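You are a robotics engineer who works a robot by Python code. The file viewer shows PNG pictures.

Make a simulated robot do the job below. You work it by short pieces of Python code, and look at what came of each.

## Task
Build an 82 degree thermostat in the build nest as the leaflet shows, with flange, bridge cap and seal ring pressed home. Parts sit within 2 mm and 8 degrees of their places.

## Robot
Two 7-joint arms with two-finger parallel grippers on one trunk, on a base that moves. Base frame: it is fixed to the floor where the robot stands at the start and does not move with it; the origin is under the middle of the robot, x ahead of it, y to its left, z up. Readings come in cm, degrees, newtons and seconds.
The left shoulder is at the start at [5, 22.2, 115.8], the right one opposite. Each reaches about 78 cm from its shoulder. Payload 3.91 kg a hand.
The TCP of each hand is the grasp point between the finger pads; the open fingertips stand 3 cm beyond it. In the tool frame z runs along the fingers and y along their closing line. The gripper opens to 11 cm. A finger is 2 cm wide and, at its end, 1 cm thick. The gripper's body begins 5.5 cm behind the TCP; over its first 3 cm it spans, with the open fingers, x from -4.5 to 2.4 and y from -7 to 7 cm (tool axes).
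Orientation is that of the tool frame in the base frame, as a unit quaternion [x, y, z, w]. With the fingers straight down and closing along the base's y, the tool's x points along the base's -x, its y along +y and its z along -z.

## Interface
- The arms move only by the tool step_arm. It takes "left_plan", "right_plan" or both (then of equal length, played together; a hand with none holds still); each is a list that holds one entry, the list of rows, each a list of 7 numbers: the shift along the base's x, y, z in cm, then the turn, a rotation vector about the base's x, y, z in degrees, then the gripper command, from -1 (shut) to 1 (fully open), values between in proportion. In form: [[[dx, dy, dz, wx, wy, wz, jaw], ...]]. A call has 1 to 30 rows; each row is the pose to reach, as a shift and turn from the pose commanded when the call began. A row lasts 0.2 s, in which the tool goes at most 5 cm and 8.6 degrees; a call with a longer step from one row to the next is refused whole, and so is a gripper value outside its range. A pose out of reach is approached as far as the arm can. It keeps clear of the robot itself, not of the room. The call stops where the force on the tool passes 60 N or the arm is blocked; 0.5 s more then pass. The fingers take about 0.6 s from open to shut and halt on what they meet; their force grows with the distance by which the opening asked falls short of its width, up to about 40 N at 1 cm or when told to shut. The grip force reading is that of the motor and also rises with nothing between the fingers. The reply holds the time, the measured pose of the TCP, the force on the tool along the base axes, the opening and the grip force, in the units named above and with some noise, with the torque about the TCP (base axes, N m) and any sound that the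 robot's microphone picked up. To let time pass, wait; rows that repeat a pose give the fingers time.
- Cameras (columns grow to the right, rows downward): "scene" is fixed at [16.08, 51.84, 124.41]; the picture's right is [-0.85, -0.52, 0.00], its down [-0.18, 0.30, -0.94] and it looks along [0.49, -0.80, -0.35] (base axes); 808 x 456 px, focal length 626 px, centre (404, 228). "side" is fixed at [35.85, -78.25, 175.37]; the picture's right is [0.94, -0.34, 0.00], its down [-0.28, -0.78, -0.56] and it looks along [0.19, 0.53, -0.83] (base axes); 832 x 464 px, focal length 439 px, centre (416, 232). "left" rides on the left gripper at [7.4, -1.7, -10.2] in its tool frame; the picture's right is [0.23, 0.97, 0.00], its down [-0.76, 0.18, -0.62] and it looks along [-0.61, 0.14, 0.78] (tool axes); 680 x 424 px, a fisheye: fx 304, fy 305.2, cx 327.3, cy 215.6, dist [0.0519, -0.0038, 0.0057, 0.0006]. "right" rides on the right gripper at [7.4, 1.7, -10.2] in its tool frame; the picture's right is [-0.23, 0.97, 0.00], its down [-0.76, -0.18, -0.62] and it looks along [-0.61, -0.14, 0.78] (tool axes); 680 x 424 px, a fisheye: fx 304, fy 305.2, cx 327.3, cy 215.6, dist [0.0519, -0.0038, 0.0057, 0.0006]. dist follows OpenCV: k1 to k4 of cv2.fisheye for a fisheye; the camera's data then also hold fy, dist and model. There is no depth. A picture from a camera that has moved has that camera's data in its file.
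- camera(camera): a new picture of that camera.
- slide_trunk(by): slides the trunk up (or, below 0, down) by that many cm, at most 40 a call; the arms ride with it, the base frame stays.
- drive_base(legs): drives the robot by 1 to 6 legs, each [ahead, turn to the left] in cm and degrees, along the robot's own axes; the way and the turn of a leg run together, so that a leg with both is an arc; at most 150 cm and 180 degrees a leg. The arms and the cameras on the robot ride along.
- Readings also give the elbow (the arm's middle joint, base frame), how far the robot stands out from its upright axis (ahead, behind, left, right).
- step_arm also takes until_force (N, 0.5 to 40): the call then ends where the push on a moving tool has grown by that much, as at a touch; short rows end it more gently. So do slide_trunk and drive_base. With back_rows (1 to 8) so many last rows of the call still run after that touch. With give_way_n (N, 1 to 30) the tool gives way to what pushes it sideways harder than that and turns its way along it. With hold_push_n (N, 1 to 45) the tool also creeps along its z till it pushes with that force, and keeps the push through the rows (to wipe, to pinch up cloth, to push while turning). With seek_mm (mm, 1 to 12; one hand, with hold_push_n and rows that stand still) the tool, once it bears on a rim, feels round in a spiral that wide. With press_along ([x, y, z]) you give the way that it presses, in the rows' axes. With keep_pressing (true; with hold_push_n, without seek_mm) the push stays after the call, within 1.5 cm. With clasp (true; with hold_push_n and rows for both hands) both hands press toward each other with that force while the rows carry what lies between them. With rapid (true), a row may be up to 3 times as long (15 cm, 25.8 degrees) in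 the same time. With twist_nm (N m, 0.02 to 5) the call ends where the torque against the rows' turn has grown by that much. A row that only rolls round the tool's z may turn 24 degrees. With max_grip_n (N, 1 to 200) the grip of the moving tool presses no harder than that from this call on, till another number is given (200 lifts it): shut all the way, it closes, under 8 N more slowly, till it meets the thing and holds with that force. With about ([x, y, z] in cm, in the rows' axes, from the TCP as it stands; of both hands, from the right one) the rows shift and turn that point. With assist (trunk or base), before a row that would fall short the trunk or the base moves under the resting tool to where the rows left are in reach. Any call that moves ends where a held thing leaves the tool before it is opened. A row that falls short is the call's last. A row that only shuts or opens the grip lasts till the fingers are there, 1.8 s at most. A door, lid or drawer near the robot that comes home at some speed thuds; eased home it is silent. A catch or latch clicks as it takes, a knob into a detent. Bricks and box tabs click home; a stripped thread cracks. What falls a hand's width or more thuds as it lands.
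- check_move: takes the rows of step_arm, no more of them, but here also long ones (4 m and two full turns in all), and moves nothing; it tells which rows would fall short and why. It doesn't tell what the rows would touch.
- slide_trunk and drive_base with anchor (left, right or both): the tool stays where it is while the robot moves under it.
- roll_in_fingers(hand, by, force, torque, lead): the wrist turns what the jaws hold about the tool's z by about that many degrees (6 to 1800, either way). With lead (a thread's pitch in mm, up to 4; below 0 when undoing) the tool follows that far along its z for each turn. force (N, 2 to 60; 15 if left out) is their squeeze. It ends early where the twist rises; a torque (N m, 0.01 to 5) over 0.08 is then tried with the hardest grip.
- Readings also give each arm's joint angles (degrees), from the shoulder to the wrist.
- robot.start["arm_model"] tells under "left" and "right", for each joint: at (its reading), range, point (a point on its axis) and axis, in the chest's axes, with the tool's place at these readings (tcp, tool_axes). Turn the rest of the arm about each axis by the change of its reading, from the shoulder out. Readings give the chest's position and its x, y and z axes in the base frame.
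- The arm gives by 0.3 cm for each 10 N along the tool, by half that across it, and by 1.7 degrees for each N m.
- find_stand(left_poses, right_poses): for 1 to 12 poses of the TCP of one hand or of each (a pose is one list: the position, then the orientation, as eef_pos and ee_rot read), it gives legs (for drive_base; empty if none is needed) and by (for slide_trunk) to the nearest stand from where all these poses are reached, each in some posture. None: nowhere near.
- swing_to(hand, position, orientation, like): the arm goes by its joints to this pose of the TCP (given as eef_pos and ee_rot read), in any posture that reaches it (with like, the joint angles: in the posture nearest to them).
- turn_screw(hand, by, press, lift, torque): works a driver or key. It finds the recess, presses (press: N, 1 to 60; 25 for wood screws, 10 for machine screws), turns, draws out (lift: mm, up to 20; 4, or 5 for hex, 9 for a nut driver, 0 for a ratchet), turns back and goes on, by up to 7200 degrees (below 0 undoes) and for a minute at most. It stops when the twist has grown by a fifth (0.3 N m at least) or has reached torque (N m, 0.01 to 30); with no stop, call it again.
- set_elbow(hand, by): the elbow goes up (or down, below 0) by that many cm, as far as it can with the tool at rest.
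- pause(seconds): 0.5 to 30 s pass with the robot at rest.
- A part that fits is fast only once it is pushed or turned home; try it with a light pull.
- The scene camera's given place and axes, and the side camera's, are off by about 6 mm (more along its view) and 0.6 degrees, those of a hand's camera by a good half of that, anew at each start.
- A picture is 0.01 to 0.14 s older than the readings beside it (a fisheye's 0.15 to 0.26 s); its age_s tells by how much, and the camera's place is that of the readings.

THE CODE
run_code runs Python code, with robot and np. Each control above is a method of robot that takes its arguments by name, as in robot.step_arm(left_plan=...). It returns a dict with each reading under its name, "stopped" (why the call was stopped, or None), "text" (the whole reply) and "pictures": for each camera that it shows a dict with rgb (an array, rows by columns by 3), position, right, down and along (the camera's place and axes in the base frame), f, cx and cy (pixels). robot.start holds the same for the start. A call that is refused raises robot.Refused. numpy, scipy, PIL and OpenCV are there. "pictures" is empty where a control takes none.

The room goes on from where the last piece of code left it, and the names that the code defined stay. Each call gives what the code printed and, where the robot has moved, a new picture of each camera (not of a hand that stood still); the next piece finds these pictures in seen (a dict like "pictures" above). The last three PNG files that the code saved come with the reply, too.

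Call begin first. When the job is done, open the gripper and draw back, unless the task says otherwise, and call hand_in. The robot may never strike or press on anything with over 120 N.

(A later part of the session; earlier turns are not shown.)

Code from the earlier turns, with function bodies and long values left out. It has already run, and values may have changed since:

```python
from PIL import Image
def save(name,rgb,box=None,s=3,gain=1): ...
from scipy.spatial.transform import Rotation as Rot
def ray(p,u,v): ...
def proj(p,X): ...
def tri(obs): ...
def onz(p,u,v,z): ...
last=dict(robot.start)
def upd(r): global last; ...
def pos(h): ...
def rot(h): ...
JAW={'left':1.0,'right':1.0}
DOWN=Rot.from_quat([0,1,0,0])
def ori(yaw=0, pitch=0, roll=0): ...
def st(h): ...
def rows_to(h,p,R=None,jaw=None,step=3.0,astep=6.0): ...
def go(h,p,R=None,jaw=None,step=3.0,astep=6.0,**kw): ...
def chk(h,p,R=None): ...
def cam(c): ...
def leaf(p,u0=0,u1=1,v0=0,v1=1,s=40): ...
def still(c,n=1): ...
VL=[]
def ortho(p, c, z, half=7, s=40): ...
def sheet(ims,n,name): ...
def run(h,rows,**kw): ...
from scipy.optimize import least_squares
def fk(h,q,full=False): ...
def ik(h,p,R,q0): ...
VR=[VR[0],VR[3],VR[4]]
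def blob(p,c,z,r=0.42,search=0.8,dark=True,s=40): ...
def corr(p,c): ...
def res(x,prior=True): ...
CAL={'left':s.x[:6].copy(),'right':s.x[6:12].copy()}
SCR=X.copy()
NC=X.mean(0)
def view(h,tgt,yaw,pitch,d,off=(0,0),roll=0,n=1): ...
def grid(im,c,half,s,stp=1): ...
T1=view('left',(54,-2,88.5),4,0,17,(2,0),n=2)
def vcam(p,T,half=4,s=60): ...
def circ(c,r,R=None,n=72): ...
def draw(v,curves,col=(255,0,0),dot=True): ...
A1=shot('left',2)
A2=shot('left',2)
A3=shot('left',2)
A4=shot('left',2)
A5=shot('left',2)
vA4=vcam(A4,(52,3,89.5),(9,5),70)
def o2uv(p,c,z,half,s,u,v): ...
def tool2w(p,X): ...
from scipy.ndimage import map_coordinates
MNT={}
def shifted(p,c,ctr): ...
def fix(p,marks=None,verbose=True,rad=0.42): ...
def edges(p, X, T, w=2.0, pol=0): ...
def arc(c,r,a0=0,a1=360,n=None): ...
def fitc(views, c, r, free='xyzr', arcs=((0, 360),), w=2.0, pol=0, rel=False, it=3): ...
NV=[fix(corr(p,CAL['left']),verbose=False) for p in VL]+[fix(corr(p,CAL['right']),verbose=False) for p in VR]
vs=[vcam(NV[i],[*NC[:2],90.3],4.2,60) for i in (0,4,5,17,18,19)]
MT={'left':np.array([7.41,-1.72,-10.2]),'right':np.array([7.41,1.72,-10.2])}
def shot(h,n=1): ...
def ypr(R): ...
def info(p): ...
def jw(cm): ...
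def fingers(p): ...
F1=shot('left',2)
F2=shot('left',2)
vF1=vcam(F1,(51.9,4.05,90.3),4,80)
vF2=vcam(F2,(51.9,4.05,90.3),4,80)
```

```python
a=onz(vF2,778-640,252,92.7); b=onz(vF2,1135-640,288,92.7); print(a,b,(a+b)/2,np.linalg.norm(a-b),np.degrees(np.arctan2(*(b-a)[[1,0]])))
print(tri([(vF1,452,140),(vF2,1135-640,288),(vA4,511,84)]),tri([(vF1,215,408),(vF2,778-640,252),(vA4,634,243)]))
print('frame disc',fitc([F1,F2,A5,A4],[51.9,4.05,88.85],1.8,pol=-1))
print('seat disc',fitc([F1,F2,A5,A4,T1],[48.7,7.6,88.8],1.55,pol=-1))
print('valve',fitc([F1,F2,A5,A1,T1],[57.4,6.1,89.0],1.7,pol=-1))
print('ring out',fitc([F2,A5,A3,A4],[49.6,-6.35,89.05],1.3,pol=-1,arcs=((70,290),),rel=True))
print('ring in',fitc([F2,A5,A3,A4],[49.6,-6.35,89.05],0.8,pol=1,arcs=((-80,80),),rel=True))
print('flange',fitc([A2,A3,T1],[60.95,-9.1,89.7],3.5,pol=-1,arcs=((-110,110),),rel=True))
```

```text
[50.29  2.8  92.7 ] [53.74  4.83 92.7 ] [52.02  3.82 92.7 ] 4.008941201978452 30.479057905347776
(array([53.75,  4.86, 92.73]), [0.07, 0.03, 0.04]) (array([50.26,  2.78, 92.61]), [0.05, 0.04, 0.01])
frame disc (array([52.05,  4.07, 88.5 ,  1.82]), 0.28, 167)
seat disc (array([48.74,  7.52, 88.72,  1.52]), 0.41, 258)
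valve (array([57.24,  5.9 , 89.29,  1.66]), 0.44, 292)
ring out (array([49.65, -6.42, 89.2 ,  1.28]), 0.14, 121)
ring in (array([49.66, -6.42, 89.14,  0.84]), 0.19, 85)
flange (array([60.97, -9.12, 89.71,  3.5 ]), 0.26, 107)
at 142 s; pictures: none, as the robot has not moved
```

```python
def rel(h,dp,dR=None,jaw=None,step=1.0,astep=4.0,hold=0,**kw):
    dp=np.array(dp,float); dw=np.zeros(3) if dR is None else dR.as_rotvec(degrees=True)
    n=int(min(30-hold,max(1,np.ceil(np.linalg.norm(dp)/step),np.ceil(np.linalg.norm(dw)/astep))))
    j=JAW[h] if jaw is None else jaw
    rows=[[*(dp*(i+1)/n),*(dw*(i+1)/n),j] for i in range(n)]
    return run(h,rows+[rows[-1]]*hold,**kw)
def fine(h,p,tgt,R,**kw):
    # move from the pose seen in picture p to the target
    return rel(h,np.array(tgt,float)-p['tcp'],R*p['R'].inv(),**kw)
def grip(h,jaw,force=None,n=3):
    kw={} if force is None else dict(max_grip_n=force)
    r=run(h,[[0,0,0,0,0,0,jaw]]*n,**kw); st(h); return r
fine('left',F2,[52.01,3.82,96.8],ori(120.6),jaw=jw(6.0))
p=shot('left'); info(p)
fine('left',p,[52.01,3.82,93.0],ori(120.6),until_force=4,step=0.5)
p=shot('left',2); info(p); st('left')
v=vcam(p,(52.01,3.82,90.5),4.5,90); Image.fromarray(draw(v,fingers(p),dot=False)['rgb']).save('a.png')
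```

```text
left tcp [52.04  3.95 96.76] read [51.99  3.86 96.88] ypr [120.7   -0.04  -0.08] w 6.02
left tcp [51.96  3.86 93.19] read [51.9   3.83 93.13] ypr [120.68  -0.11  -0.13] w 6.02
left pos [51.9   3.83 93.13] yaw/pitch/roll [120.67  -0.2   -0.11] F [-0.1, -0.7, -0.2] M [0.0, -0.01, 0.04] w 6.02 g 0.1 stop None
at 147 s; pictures: scene, left, side, a.png
```

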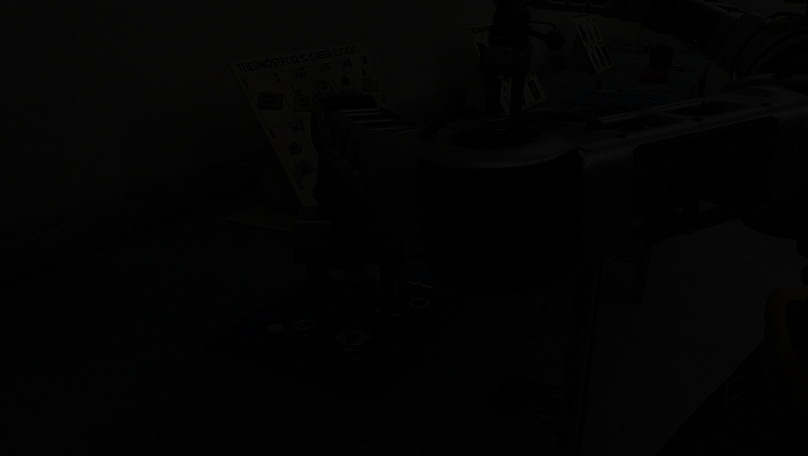

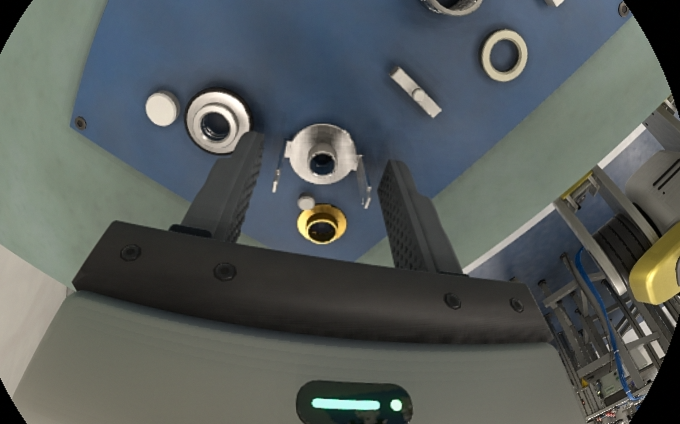

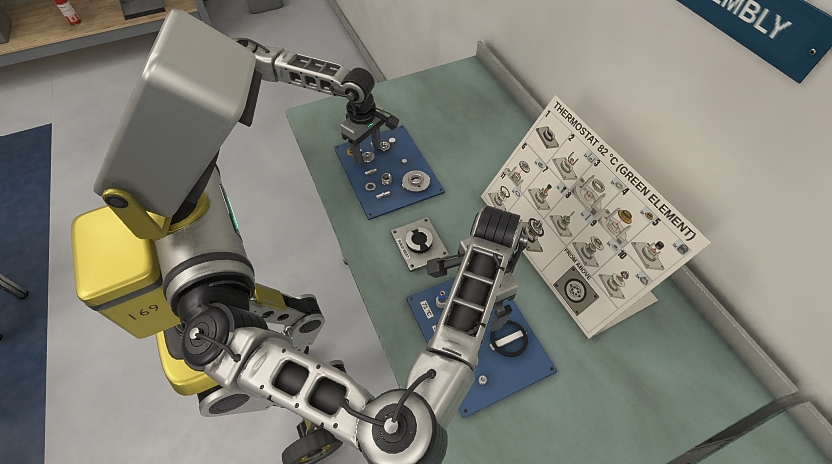

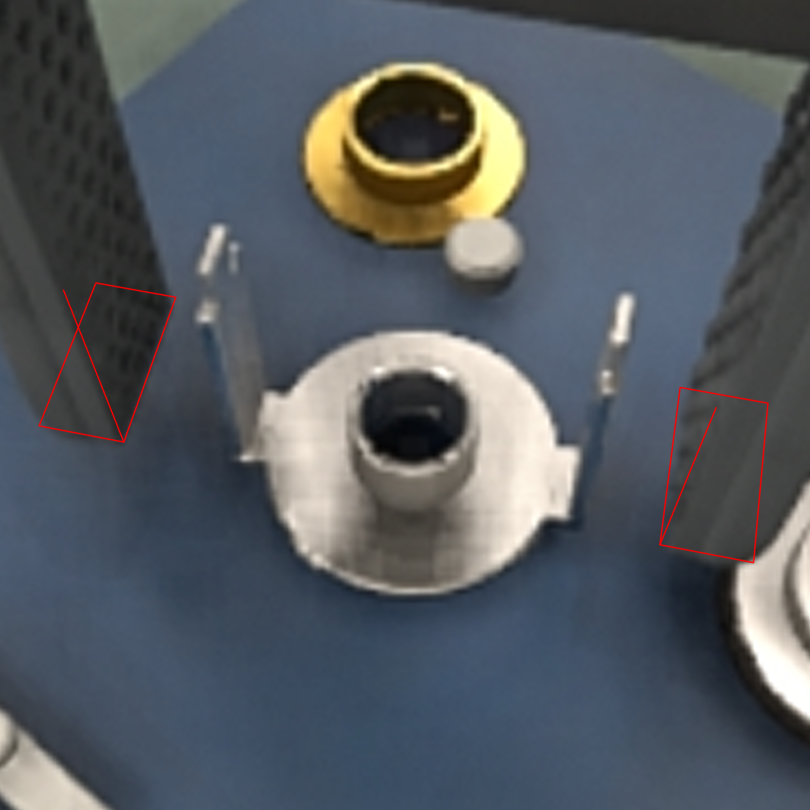

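```python
F3=p
print('frame disc',fitc([F1,F2,F3,A5,A4],[52.01,3.82,88.9],1.75,pol=-1))
print('boss in',fitc([F1,F2,F3],[52.01,3.82,89.9],0.6,pol=1))
grip('left',-1,12)
F4=shot('left'); 
rel('left',[0,0,3],step=0.5); rel('left',[0,0,6],step=1.0); st('left')
F5=shot('left',2); info(F5)
def w2tool(p,X): return p['R'].inv().apply(np.array(X,float)-p['tcp'])
c=tool2w(F5,[0,0,4.3]); x,e,n=fitc([F5],c,1.75,free='xyr',pol=-1); print(x,e,n,w2tool(F5,x[:3]))
v4=vcam(F4,tool2w(F4,[0,0,3]),4,80)
v=vcam(F5,tool2w(F5,[0,0,3]),4,80); sheet([v4['rgb'],draw(v,[circ(x[:3],x[3])])['rgb']],2,'a.png')
```

```text
frame disc (array([52.  ,  3.9 , 89.09,  1.77]), 0.63, 243)
boss in (array([52.02,  3.88, 90.16,  0.62]), 0.33, 177)
left pos [51.9   3.83 93.13] yaw/pitch/roll [120.67  -0.2   -0.11] F [-0.1, -0.3, 0.5] M [0.02, -0.01, 0.01] w 4.26 g 8.2 stop None
left pos [ 52.     3.71 102.09] yaw/pitch/roll [120.67  -0.2   -0.11] F [0.0, -1.0, -0.8] M [-0.01, -0.02, 0.03] w 4.26 g 8.5 stop None
left tcp [ 52.02   3.56 101.99] read [ 52.01   3.73 102.07] ypr [120.63  -0.09  -0.04] w 4.26
[51.95  3.69 97.69  1.8 ] 0.27 56 [-0.15 -0.01  4.3 ]
at 153 s; pictures: scene, left, side, a.png
```

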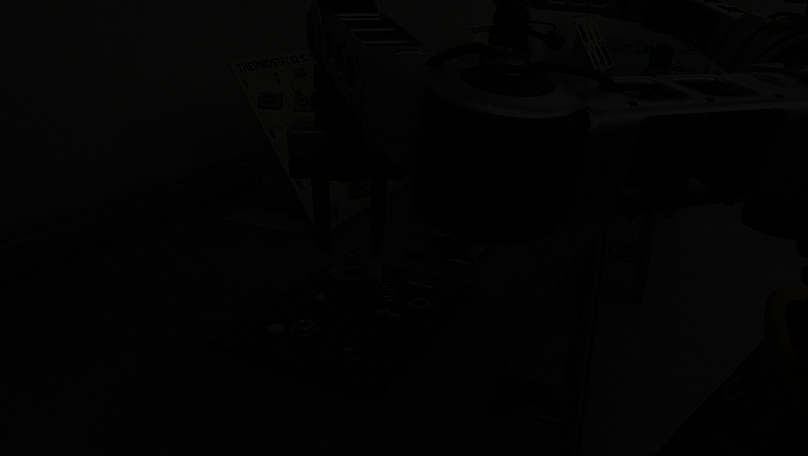

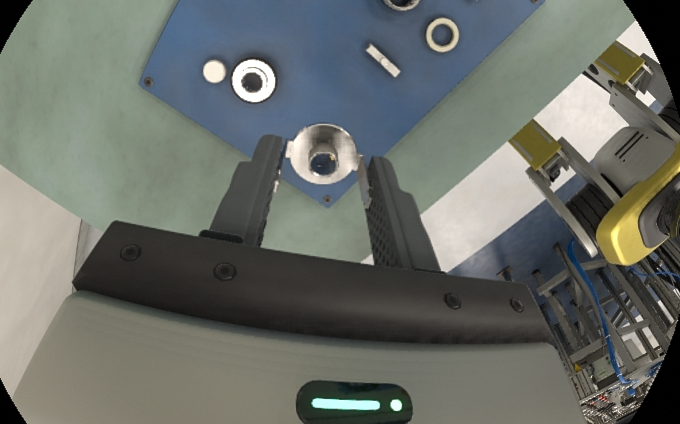

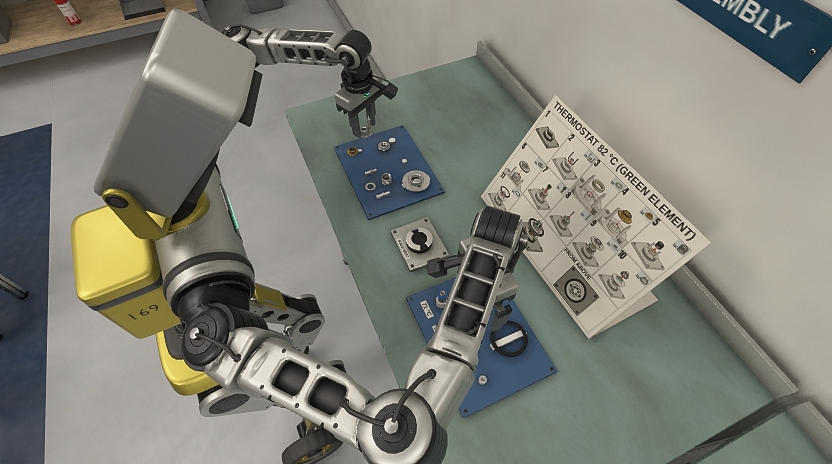

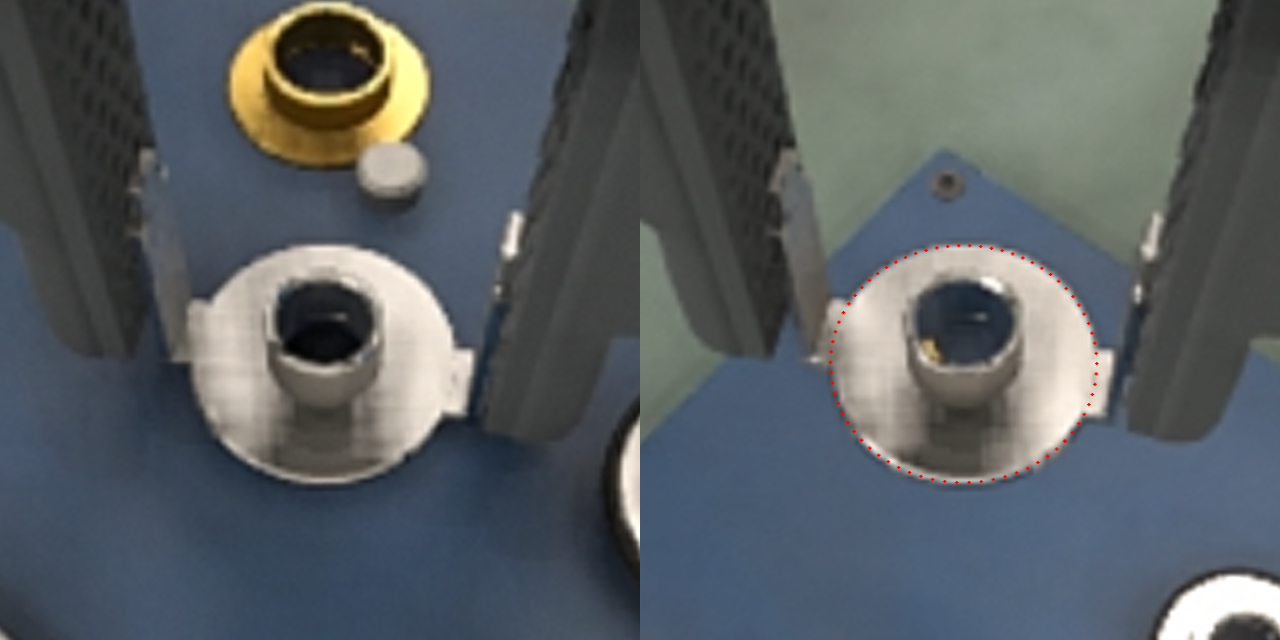

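```python
NC=np.array([55.33,-26.53,90.61])
def servo(h,off,tgt,R,n=3,tol=0.025,marks=None):
    # bring tool point off to tgt
    for i in range(n+1):
        p=fix(shot(h),marks); X=tool2w(p,off); e=np.array(tgt,float)-X
        dR=R*p['R'].inv(); print('  err',e,'rot',dR.as_rotvec(degrees=True))
        if i==n or (np.linalg.norm(e[:2])<tol and abs(e[2])<0.15 and np.degrees(dR.magnitude())<0.35): return p
        rel(h,np.array(tgt,float)-R.apply(off)-p['tcp'],dR,step=0.5)
go('left',(54,-12,103),ori(60),step=1.5,astep=4)
go('left',(NC[0],NC[1],101),ori(3.8),step=1.5,astep=4)
go('left',(NC[0],NC[1],96.2),ori(3.8),step=0.7,until_force=4)
OFF=np.array([-0.06,-0.01,4.15])
p=servo('left',OFF,[NC[0],NC[1],91.6],ori(3.8)); info(p)
v=vcam(p,NC,4.5,90); Image.fromarray(draw(v,[circ(tool2w(p,OFF),1.8),circ(NC,3.06)])['rgb']).save('a.png')
```

```text
fix 2 [-0.06 -0.01 -0.    0.    0.02 -0.03] res px 0.02
  err [-0.   -0.03 -0.38] rot [-0.   -0.11  0.01]
fix 2 [-0.06 -0.01 -0.08 -0.01  0.   -0.  ] res px 0.03
  err [-0.02 -0.    0.03] rot [ 0.3   0.13 -0.  ]
left tcp [ 55.28 -26.5   95.72] read [ 55.25 -26.44  95.84] ypr [ 3.8   0.11 -0.31] w 4.26
at 164 s; pictures: scene, left, side, a.png
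```

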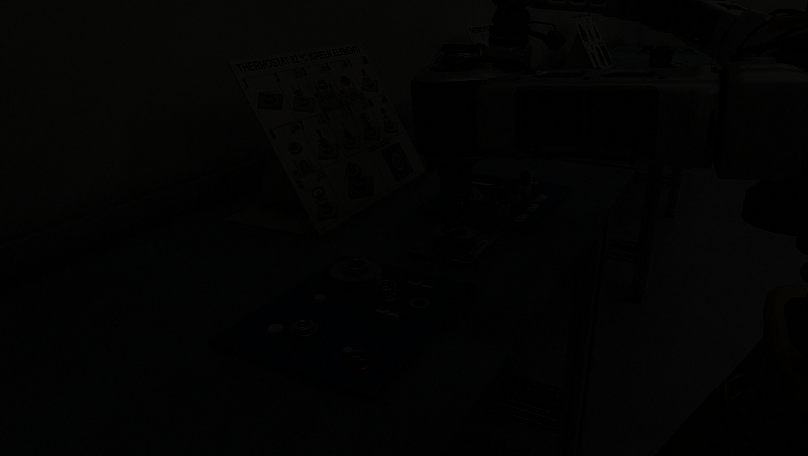

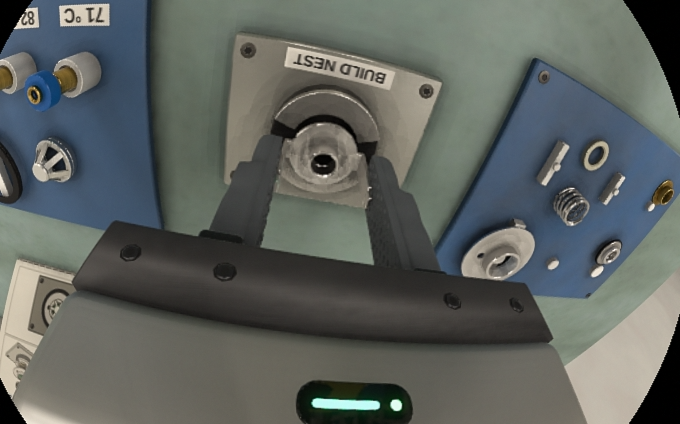

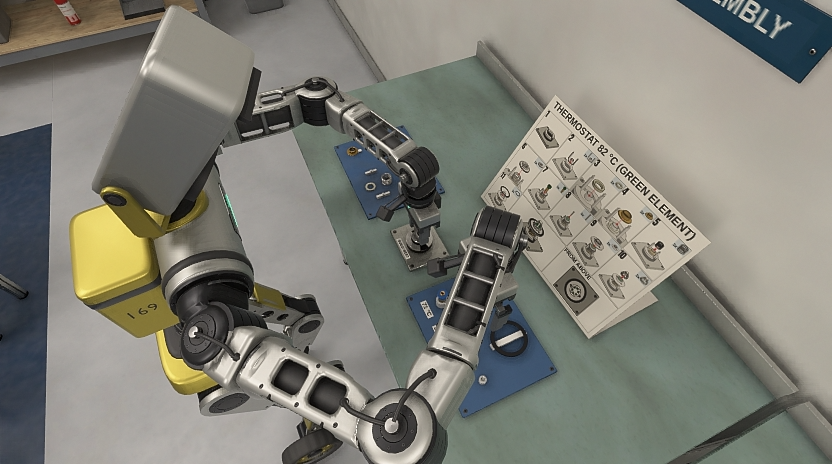

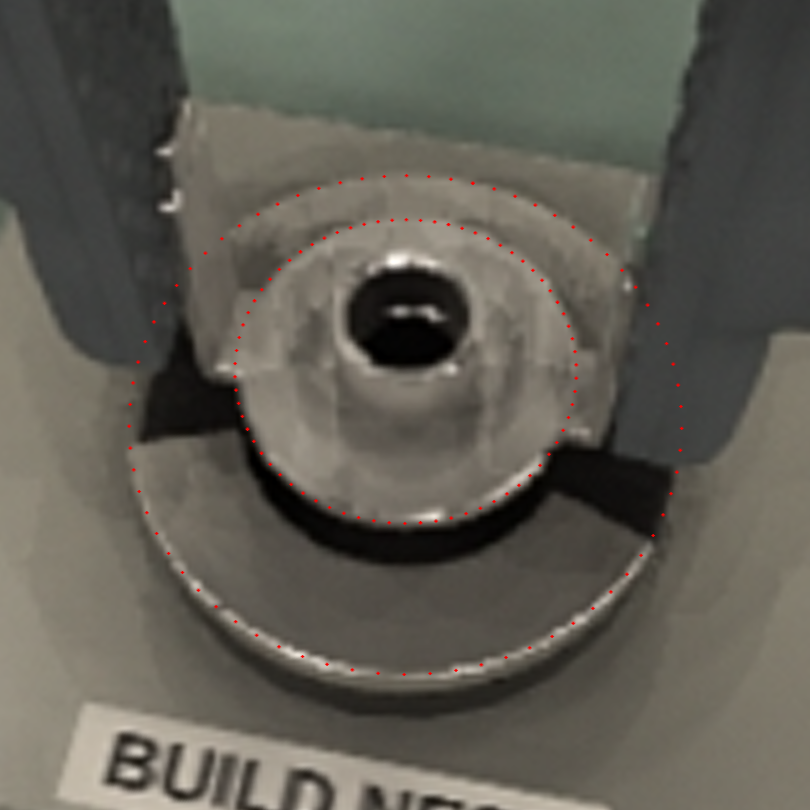

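```python
def mf(h,t=0.8):
    r=upd(robot.pause(seconds=t)); return np.array(r[h+'_mean force'])
print(mf('left'))
r=rel('left',[0,0,-1.6],step=0.08,until_force=3); st('left'); print(mf('left'))
p=fix(shot('left',2)); info(p); print(tool2w(p,OFF))
v=vcam(p,NC,4.5,90); Image.fromarray(draw(v,[circ(tool2w(p,OFF),1.8),circ(NC,3.06)])['rgb']).save('a.png')
```

```text
[-0.22  0.04 -0.4 ]
STOPPED stopped in row 20 (left hand): the force on the tool changed by as much as was asked; the commanded pose now lies on the row's line, as far along as the tool got
  > stopped in row 20 (left hand): the force on the tool changed by as much as was asked; the commanded pose now lies on the row's line, as far along as the tool got
left pos [ 55.17 -26.47  94.53] yaw/pitch/roll [ 3.9   0.22 -0.35] F [0.1, -0.2, 0.8] M [0.03, 0.02, -0.03] w 4.26 g 8.8 stop stopped in row 20 (left hand): the force on the tool changed by as much as was asked; the commanded pose now lies on the row's line, as far along as the tool got
[0.02 0.27 0.06]
fix 2 [-0.01 -0.02  0.05 -0.01  0.01  0.02] res px 0.02
left tcp [ 55.18 -26.53  94.46] read [ 55.21 -26.5   94.44] ypr [ 3.79  0.03 -0.33] w 4.26
[ 55.24 -26.56  90.31]
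at 171 s; pictures: scene, left, side, a.png
```

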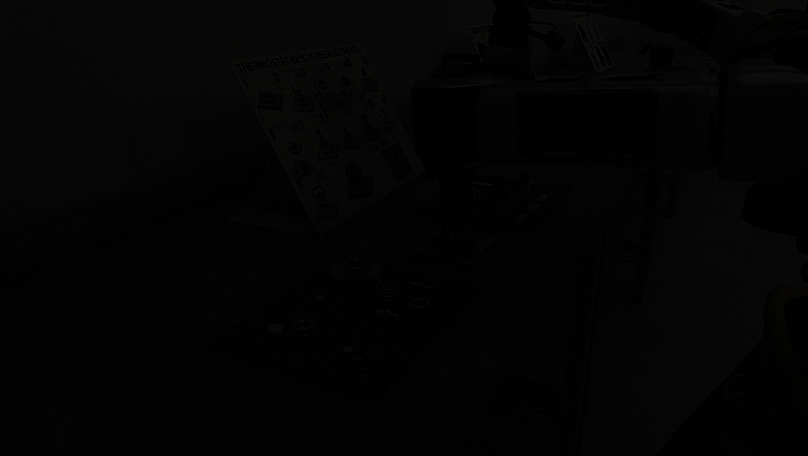

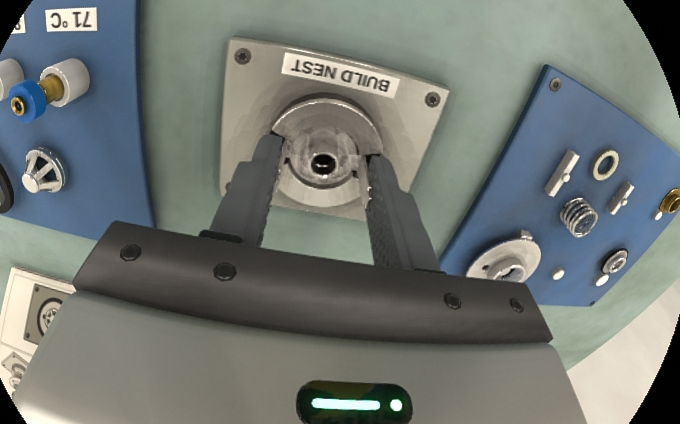

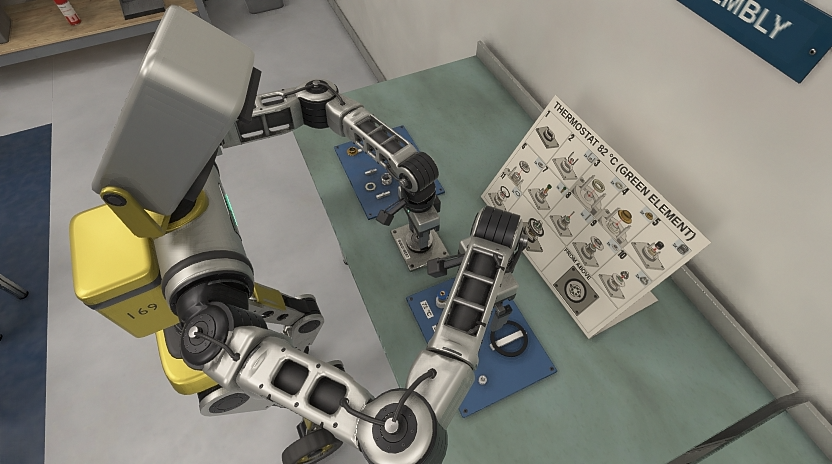

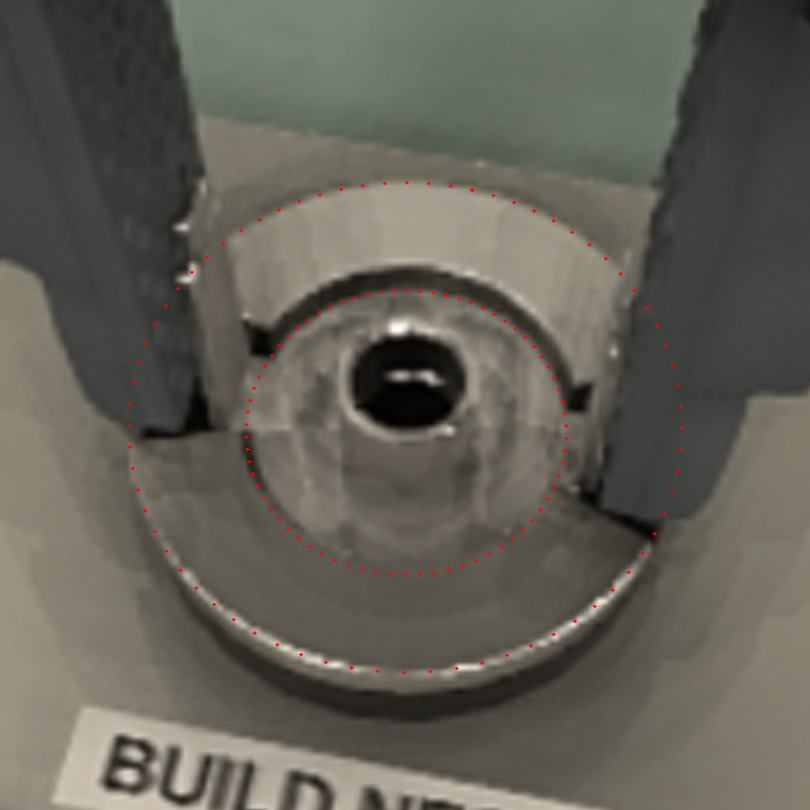

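```python
def run(h,rows,**kw):
    rows=[[float(x) for x in r] for r in rows]
    r=upd(robot.step_arm(**{h+'_plan':[rows]},**kw)); JAW[h]=rows[-1][6]
    std=('clock','left_','right_','trunk travel','robot x','stands out','chest ','left joints','right joints')
    for l in r['text'].split('\n'):
        if l and not l.startswith(std): print('  >',l[:230])
    return r
def st(h):
    print(h,'pos',pos(h),'ypr',ypr(rot(h)),'F',last[h+'_force'],'M',last[h+'_moment'],'w',last[h+'_gripper_width'],'g',last[h+'_grip_force'])
rel('left',[0.08,0.02,0],hold=1); print(mf('left'))
p=fix(shot('left')); print(tool2w(p,OFF))
def release(h,w0,w1,n=6):
    run(h,[[0,0,0,0,0,0,jw(w0+(w1-w0)*(i+1)/n)] for i in range(n)]+[[0,0,0,0,0,0,jw(w1)]]); st(h)
release('left',4.2,5.6)
rel('left',[0,0,4.5],step=0.6)
N1=fix(shot('left',2))
go('left',(NC[0],NC[1],100),ori(60),step=1,astep=4,jaw=jw(8)); N2=fix(shot('left',2))
go('left',(NC[0],NC[1],100),ori(93.8),step=1,astep=4); N3=fix(shot('left',2))
x,e,n=fitc([N1,N2,N3],[*NC[:2],91.5],0.62,pol=1); print(x,e,n)
sheet([draw(vcam(p,[*NC[:2],91.5],3.5,70),[circ(x[:3],x[3],n=24)])['rgb'] for p in (N1,N2,N3)],3,'a.png')
```

```text
[-0.24 -0.05 -0.11]
fix 2 [-0.04 -0.01 -0.01 -0.01  0.01  0.04] res px 0.02
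[ 55.33 -26.51  90.32]
left pos [ 55.16 -26.47  94.51] ypr [ 3.78 -0.01 -0.34] F [0.4, -0.5, 0.1] M [0.0, -0.01, 0.0] w 5.62 g 0.1
fix 2 [-0.01  0.01  0.06  0.01  0.01 -0.02] res px 0.03
fix 4 [-0.05  0.04  0.03  0.   -0.01  0.03] res px 0.06
fix 4 [-0.08 -0.09 -0.01 -0.04  0.03  0.12] res px 0.13
[ 55.38 -26.5   91.28   0.61] 0.23 180
at 184 s; pictures: scene, left, side, a.png
```

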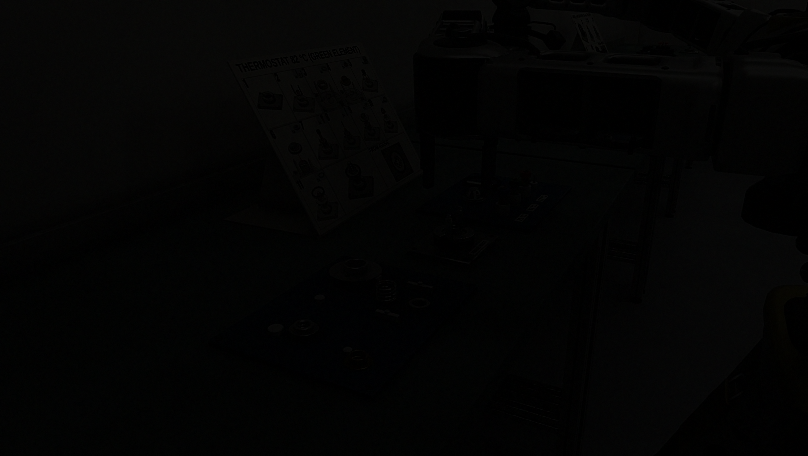

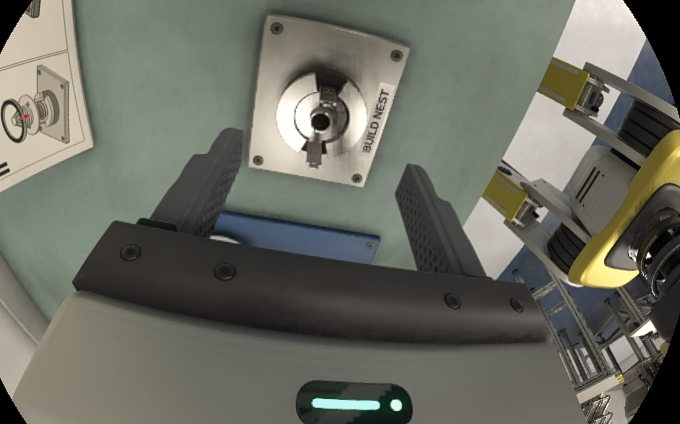

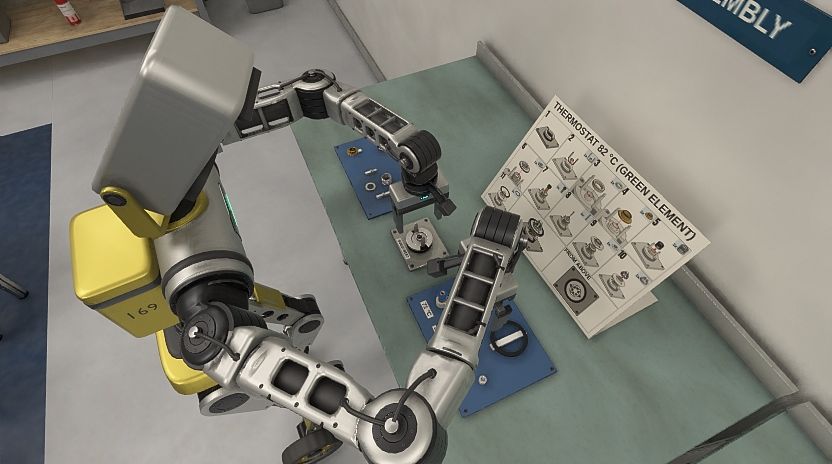

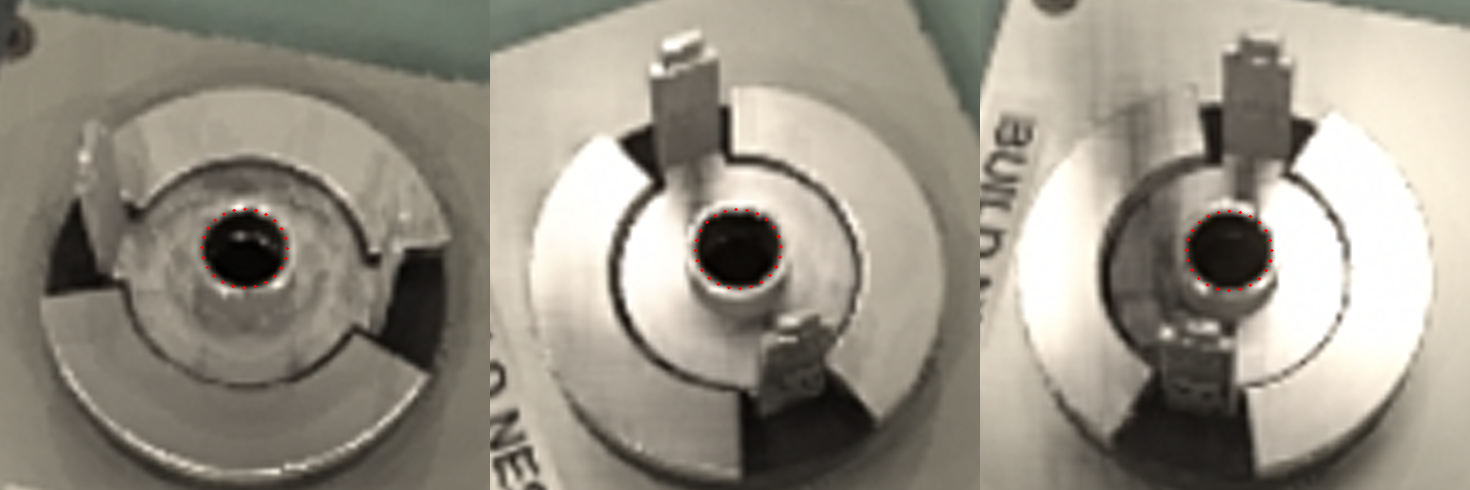

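```python
AX=np.array([55.37,-26.51])
go('left',(53,-14,102),ori(50),step=1.5,astep=4)
go('left',(49.65,-6.42,99),ori(3.8),jaw=jw(3.9),step=1.2,astep=4)
G1=shot('left',2); info(G1)
fine('left',G1,[49.65,-6.42,93.4],ori(3.8),step=0.6,until_force=4)
G2=shot('left',2); info(G2)
x,e,n=fitc([G2],[49.65,-6.42,89.15],1.28,free='xyr',pol=-1,arcs=((110,250),),rel=True); print(x,e,n)
x2,e,n=fitc([G2],[49.65,-6.42,89.15],0.84,free='xyr',pol=1,arcs=((-90,90),),rel=True); print(x2,e,n)
v=vcam(G2,(49.65,-6.42,89.5),4,90); draw(v,fingers(G2),dot=False); Image.fromarray(draw(v,[circ(x[:3],x[3]),circ(x2[:3],x2[3])])['rgb']).save('a.png')
```

```text
left tcp [49.65 -6.37 99.01] read [49.58 -6.34 99.19] ypr [ 3.71  0.27 -0.19] w 4.42
left tcp [49.69 -6.23 93.36] read [49.59 -6.32 93.3 ] ypr [ 3.79 -0.14  0.25] w 3.96
[49.6  -6.34 89.15  1.28] 0.15 23
[49.55 -6.34 89.15  0.83] 0.25 30
at 193 s; pictures: scene, left, side, a.png
```

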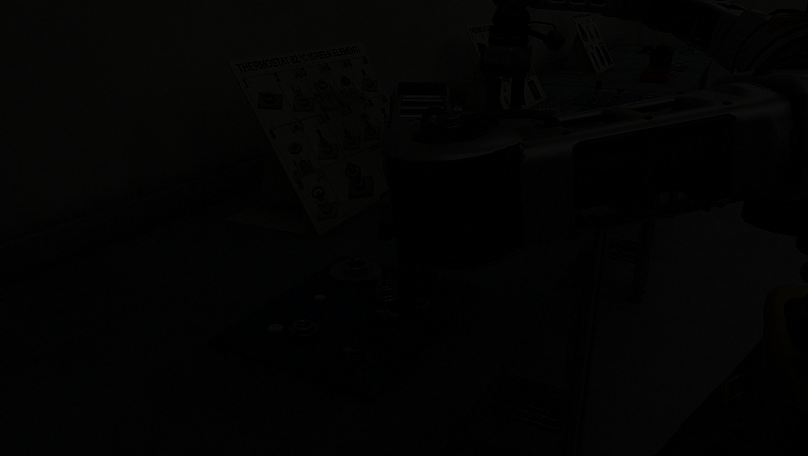

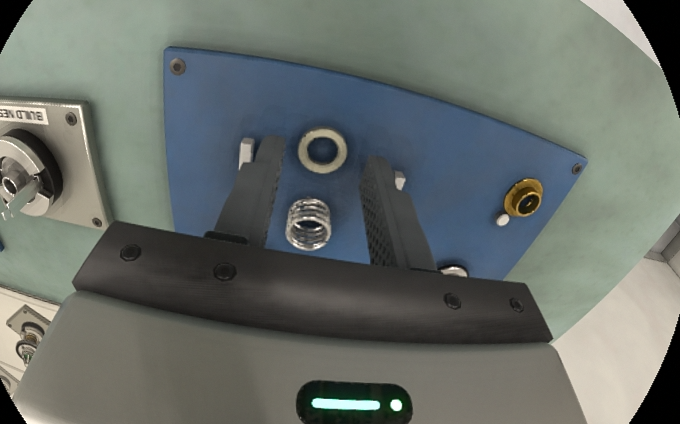

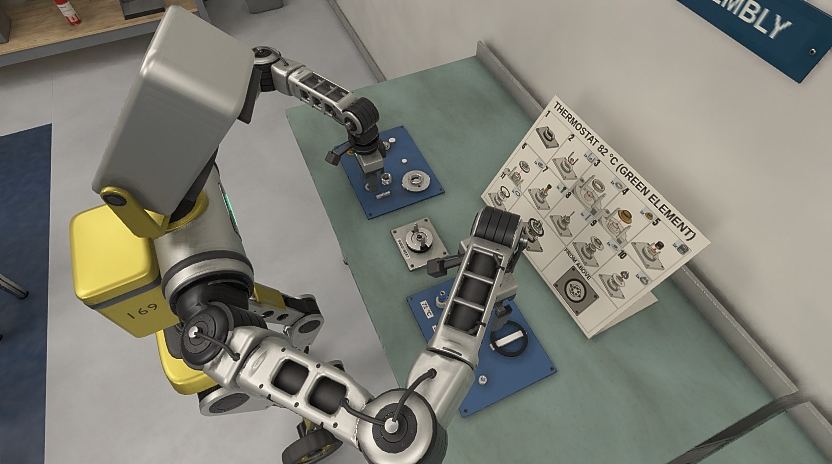

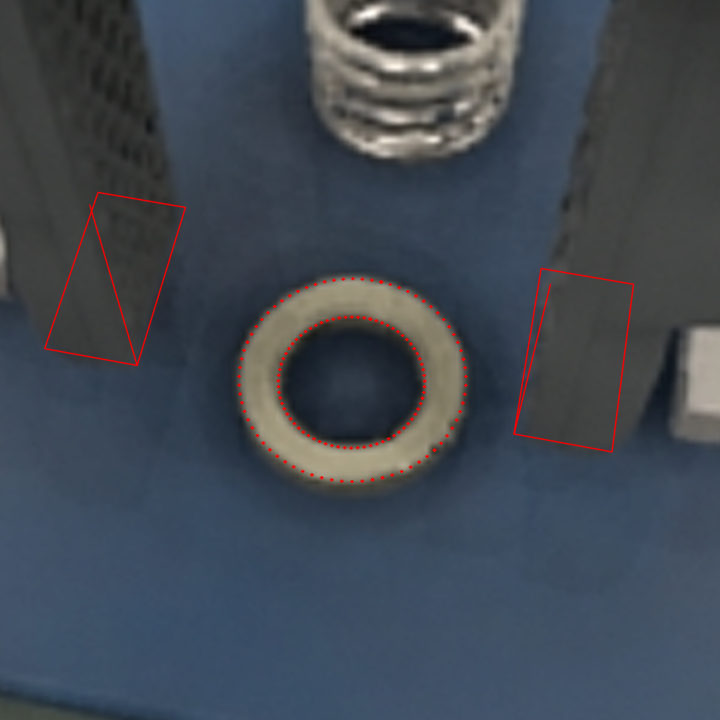

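```python
def touch(h,d,f=2.5,step=0.08):
    r=rel(h,[0,0,-d],step=step,until_force=f); print('touch' if r['stopped'] else 'NO touch',pos(h),mf(h)); return r
fine('left',G2,[49.58,-6.34,92.4],ori(3.8),step=0.3,until_force=3)
touch('left',1.2)
G3=shot('left',2); info(G3)
x,e,n=fitc([G3],[49.6,-6.36,89.15],1.28,free='xyr',pol=-1,arcs=((110,250),),rel=True); print(x,e,n,w2tool(G3,x[:3]))
v=vcam(G3,(49.65,-6.42,89.5),4,90); draw(v,fingers(G3),dot=False); Image.fromarray(draw(v,[circ(x[:3],x[3])])['rgb']).save('a.png')
```

```text
> stopped in row 11 (left hand): the force on the tool changed by as much as was asked; the commanded pose now lies on the row's line, as far along as the tool got
touch [49.52 -6.56 91.87] [0.09 0.14 0.64]
left tcp [49.55 -6.56 91.76] read [49.52 -6.55 91.87] ypr [ 3.92  0.13 -0.24] w 3.96
[49.53 -6.48 89.15  1.28] 0.12 23 [0.02 0.09 2.61]
at 198 s; pictures: scene, left, side, a.png
```

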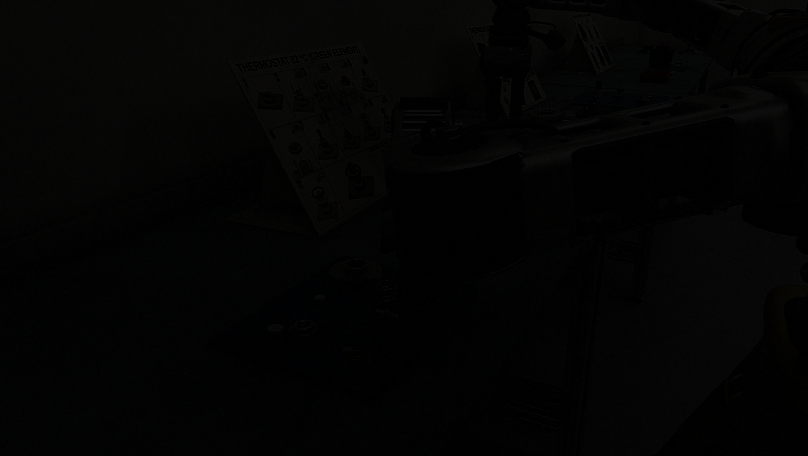

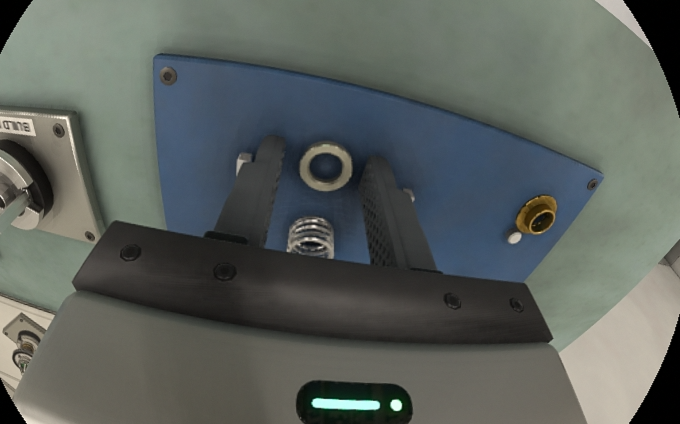

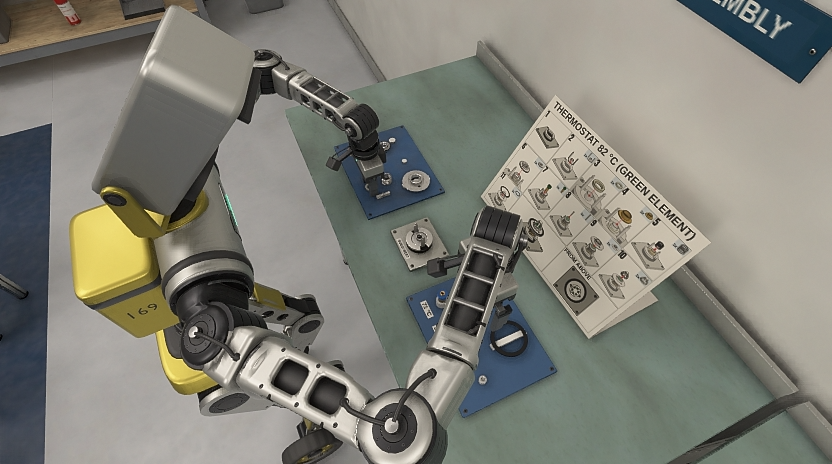

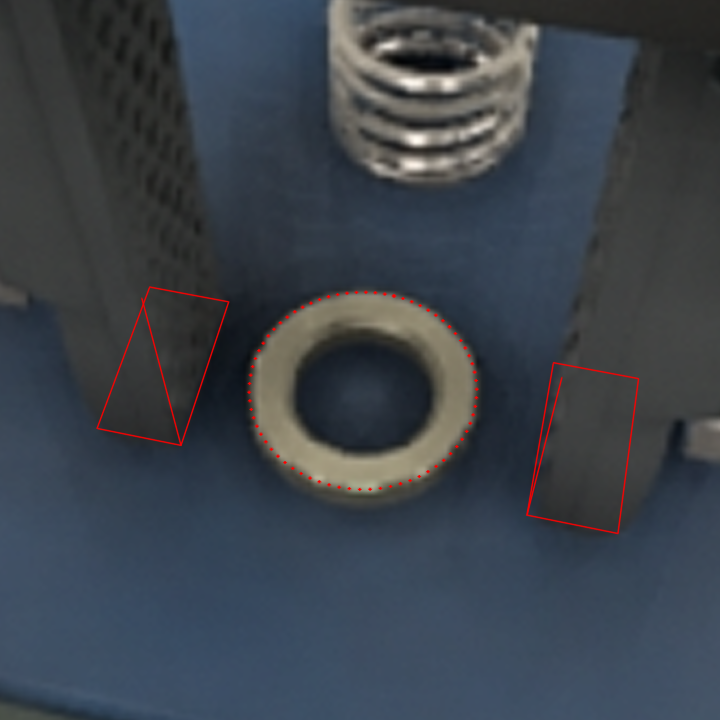

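```python
rel('left',[0,0.09,0.07],hold=1)
grip('left',-1,12)
rel('left',[0,0,2],step=0.4); G4=shot('left',2)
x,e,n=fitc([G4],tool2w(G4,[0,0,2.65]),1.28,free='xyr',pol=-1,arcs=((125,235),),rel=True); print(x,e,n,w2tool(G4,x[:3]))
x2,e,n=fitc([G4],tool2w(G4,[0,0,2.65]),0.8,free='xyr',pol=1,arcs=((-90,90),),rel=True); print(x2,e,n,w2tool(G4,x2[:3]))
v=vcam(G4,x[:3],3,120); Image.fromarray(draw(v,[circ(x[:3],x[3]),circ(x2[:3],x2[3])])['rgb']).save('a.png'); st('left')
```

```text
left pos [49.56 -6.45 91.88] ypr [ 3.78  0.11 -0.23] F [0.2, 0.0, -0.4] M [0.0, -0.03, 0.03] w 2.53 g 11.4
[49.57 -6.44 91.26  1.32] 0.19 18 [ 0.02 -0.03  2.65]
[49.51 -6.46 91.26  0.8 ] 0.13 30 [ 0.08 -0.05  2.65]
left pos [49.53 -6.34 93.85] ypr [ 3.9   0.11 -0.12] F [-1.1, 0.8, -0.3] M [-0.02, 0.02, 0.0] w 2.53 g 11.3
at 203 s; pictures: scene, left, side, a.png
```

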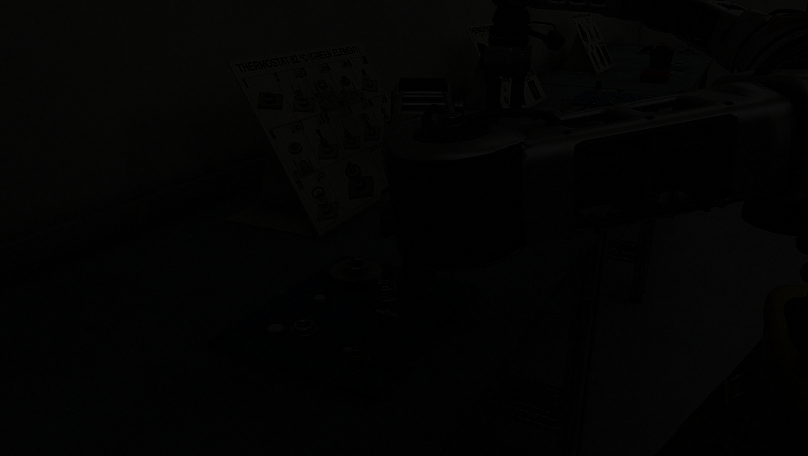

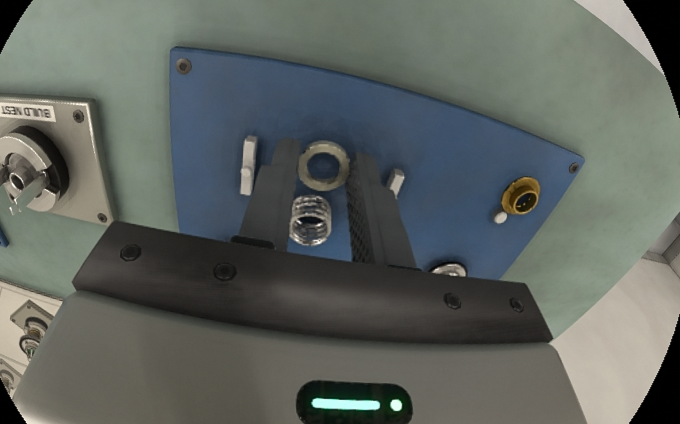

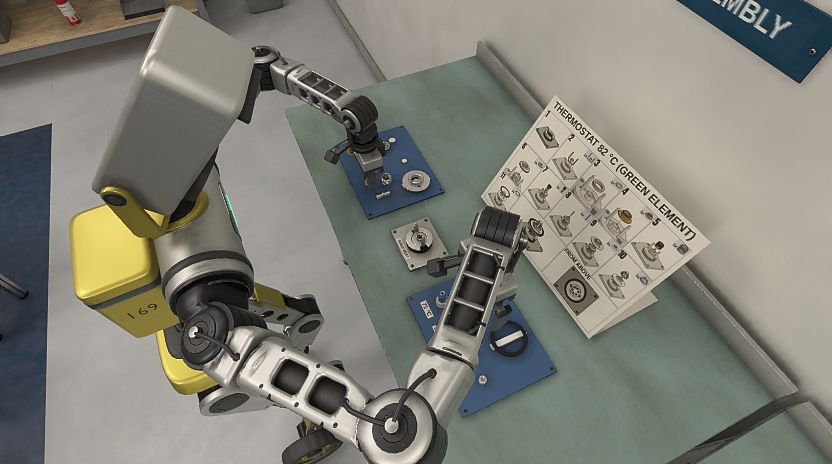

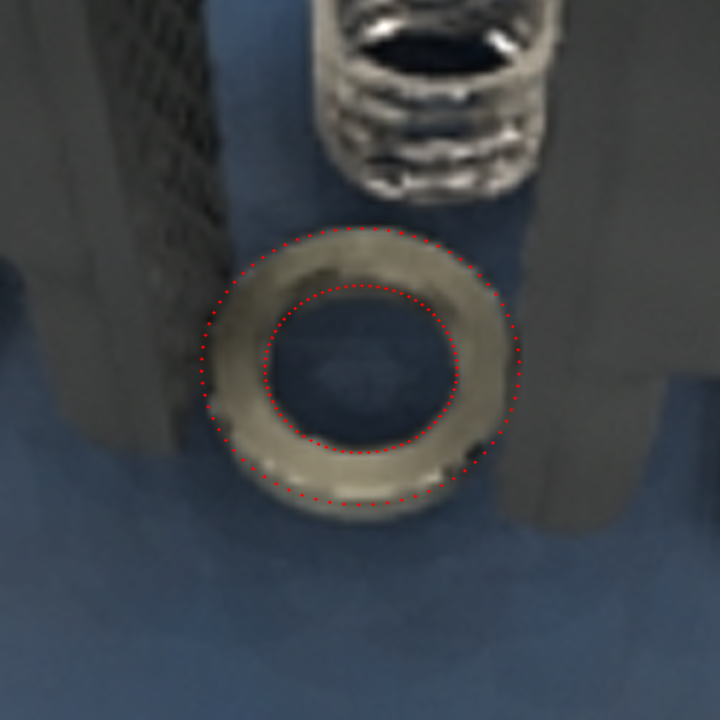

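```python
OFF=np.array([0.02,-0.03,2.65])
rel('left',[0,0,8],step=1.0)
go('left',(53,-16,102.5),ori(50),step=1.5,astep=4)
go('left',(*AX,101),ori(93.8),step=1.2,astep=4)
go('left',(*AX,97.8),ori(93.8),step=0.6,until_force=3)
p=servo('left',OFF,[*AX,94.8],ori(93.8),n=1,tol=0.06); p0=p
rel('left',[0,0,-2.5],step=0.3,until_force=3)
p=servo('left',OFF,[*AX,92.3],ori(93.8)); info(p)
sheet([draw(vcam(q,[*AX,92],4,90),[circ(tool2w(q,OFF),1.28),circ([*AX,91.35],0.62,n=24),circ(NC,3.06)])['rgb'] for q in (p0,p)],2,'a.png')
```

```text
fix 2 [-0.   -0.02 -0.02 -0.    0.01 -0.05] res px 0.04
  err [ 0.01 -0.06 -0.33] rot [ 0.19 -0.12  0.17]
fix 2 [-0.05  0.04  0.05  0.    0.03 -0.1 ] res px 0.07
  err [ 0.05  0.09 -0.03] rot [ 0.12 -0.13  0.15]
fix 2 [-0.05  0.   -0.05  0.01  0.02 -0.11] res px 0.07
  err [0.12 0.04 0.01] rot [ 0.16 -0.17  0.18]
fix 2 [-0.03 -0.1  -0.04 -0.01  0.02 -0.1 ] res px 0.06
  err [-0.11  0.04 -0.01] rot [-0.18  0.25 -0.24]
fix 2 [-0.05 -0.06  0.01 -0.02  0.02 -0.08] res px 0.05
  err [ 0.04 -0.02 -0.09] rot [ 0.12 -0.08 -0.3 ]
fix 2 [-0.    0.06 -0.04  0.02  0.01 -0.1 ] res px 0.07
  err [0.04 0.01 0.04] rot [ 0.1  -0.18  0.19]
left tcp [ 55.31 -26.5   94.91] read [ 55.36 -26.45  94.88] ypr [93.61 -0.09  0.19] w 2.53
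at 220 s; pictures: scene, left, side, a.png
```

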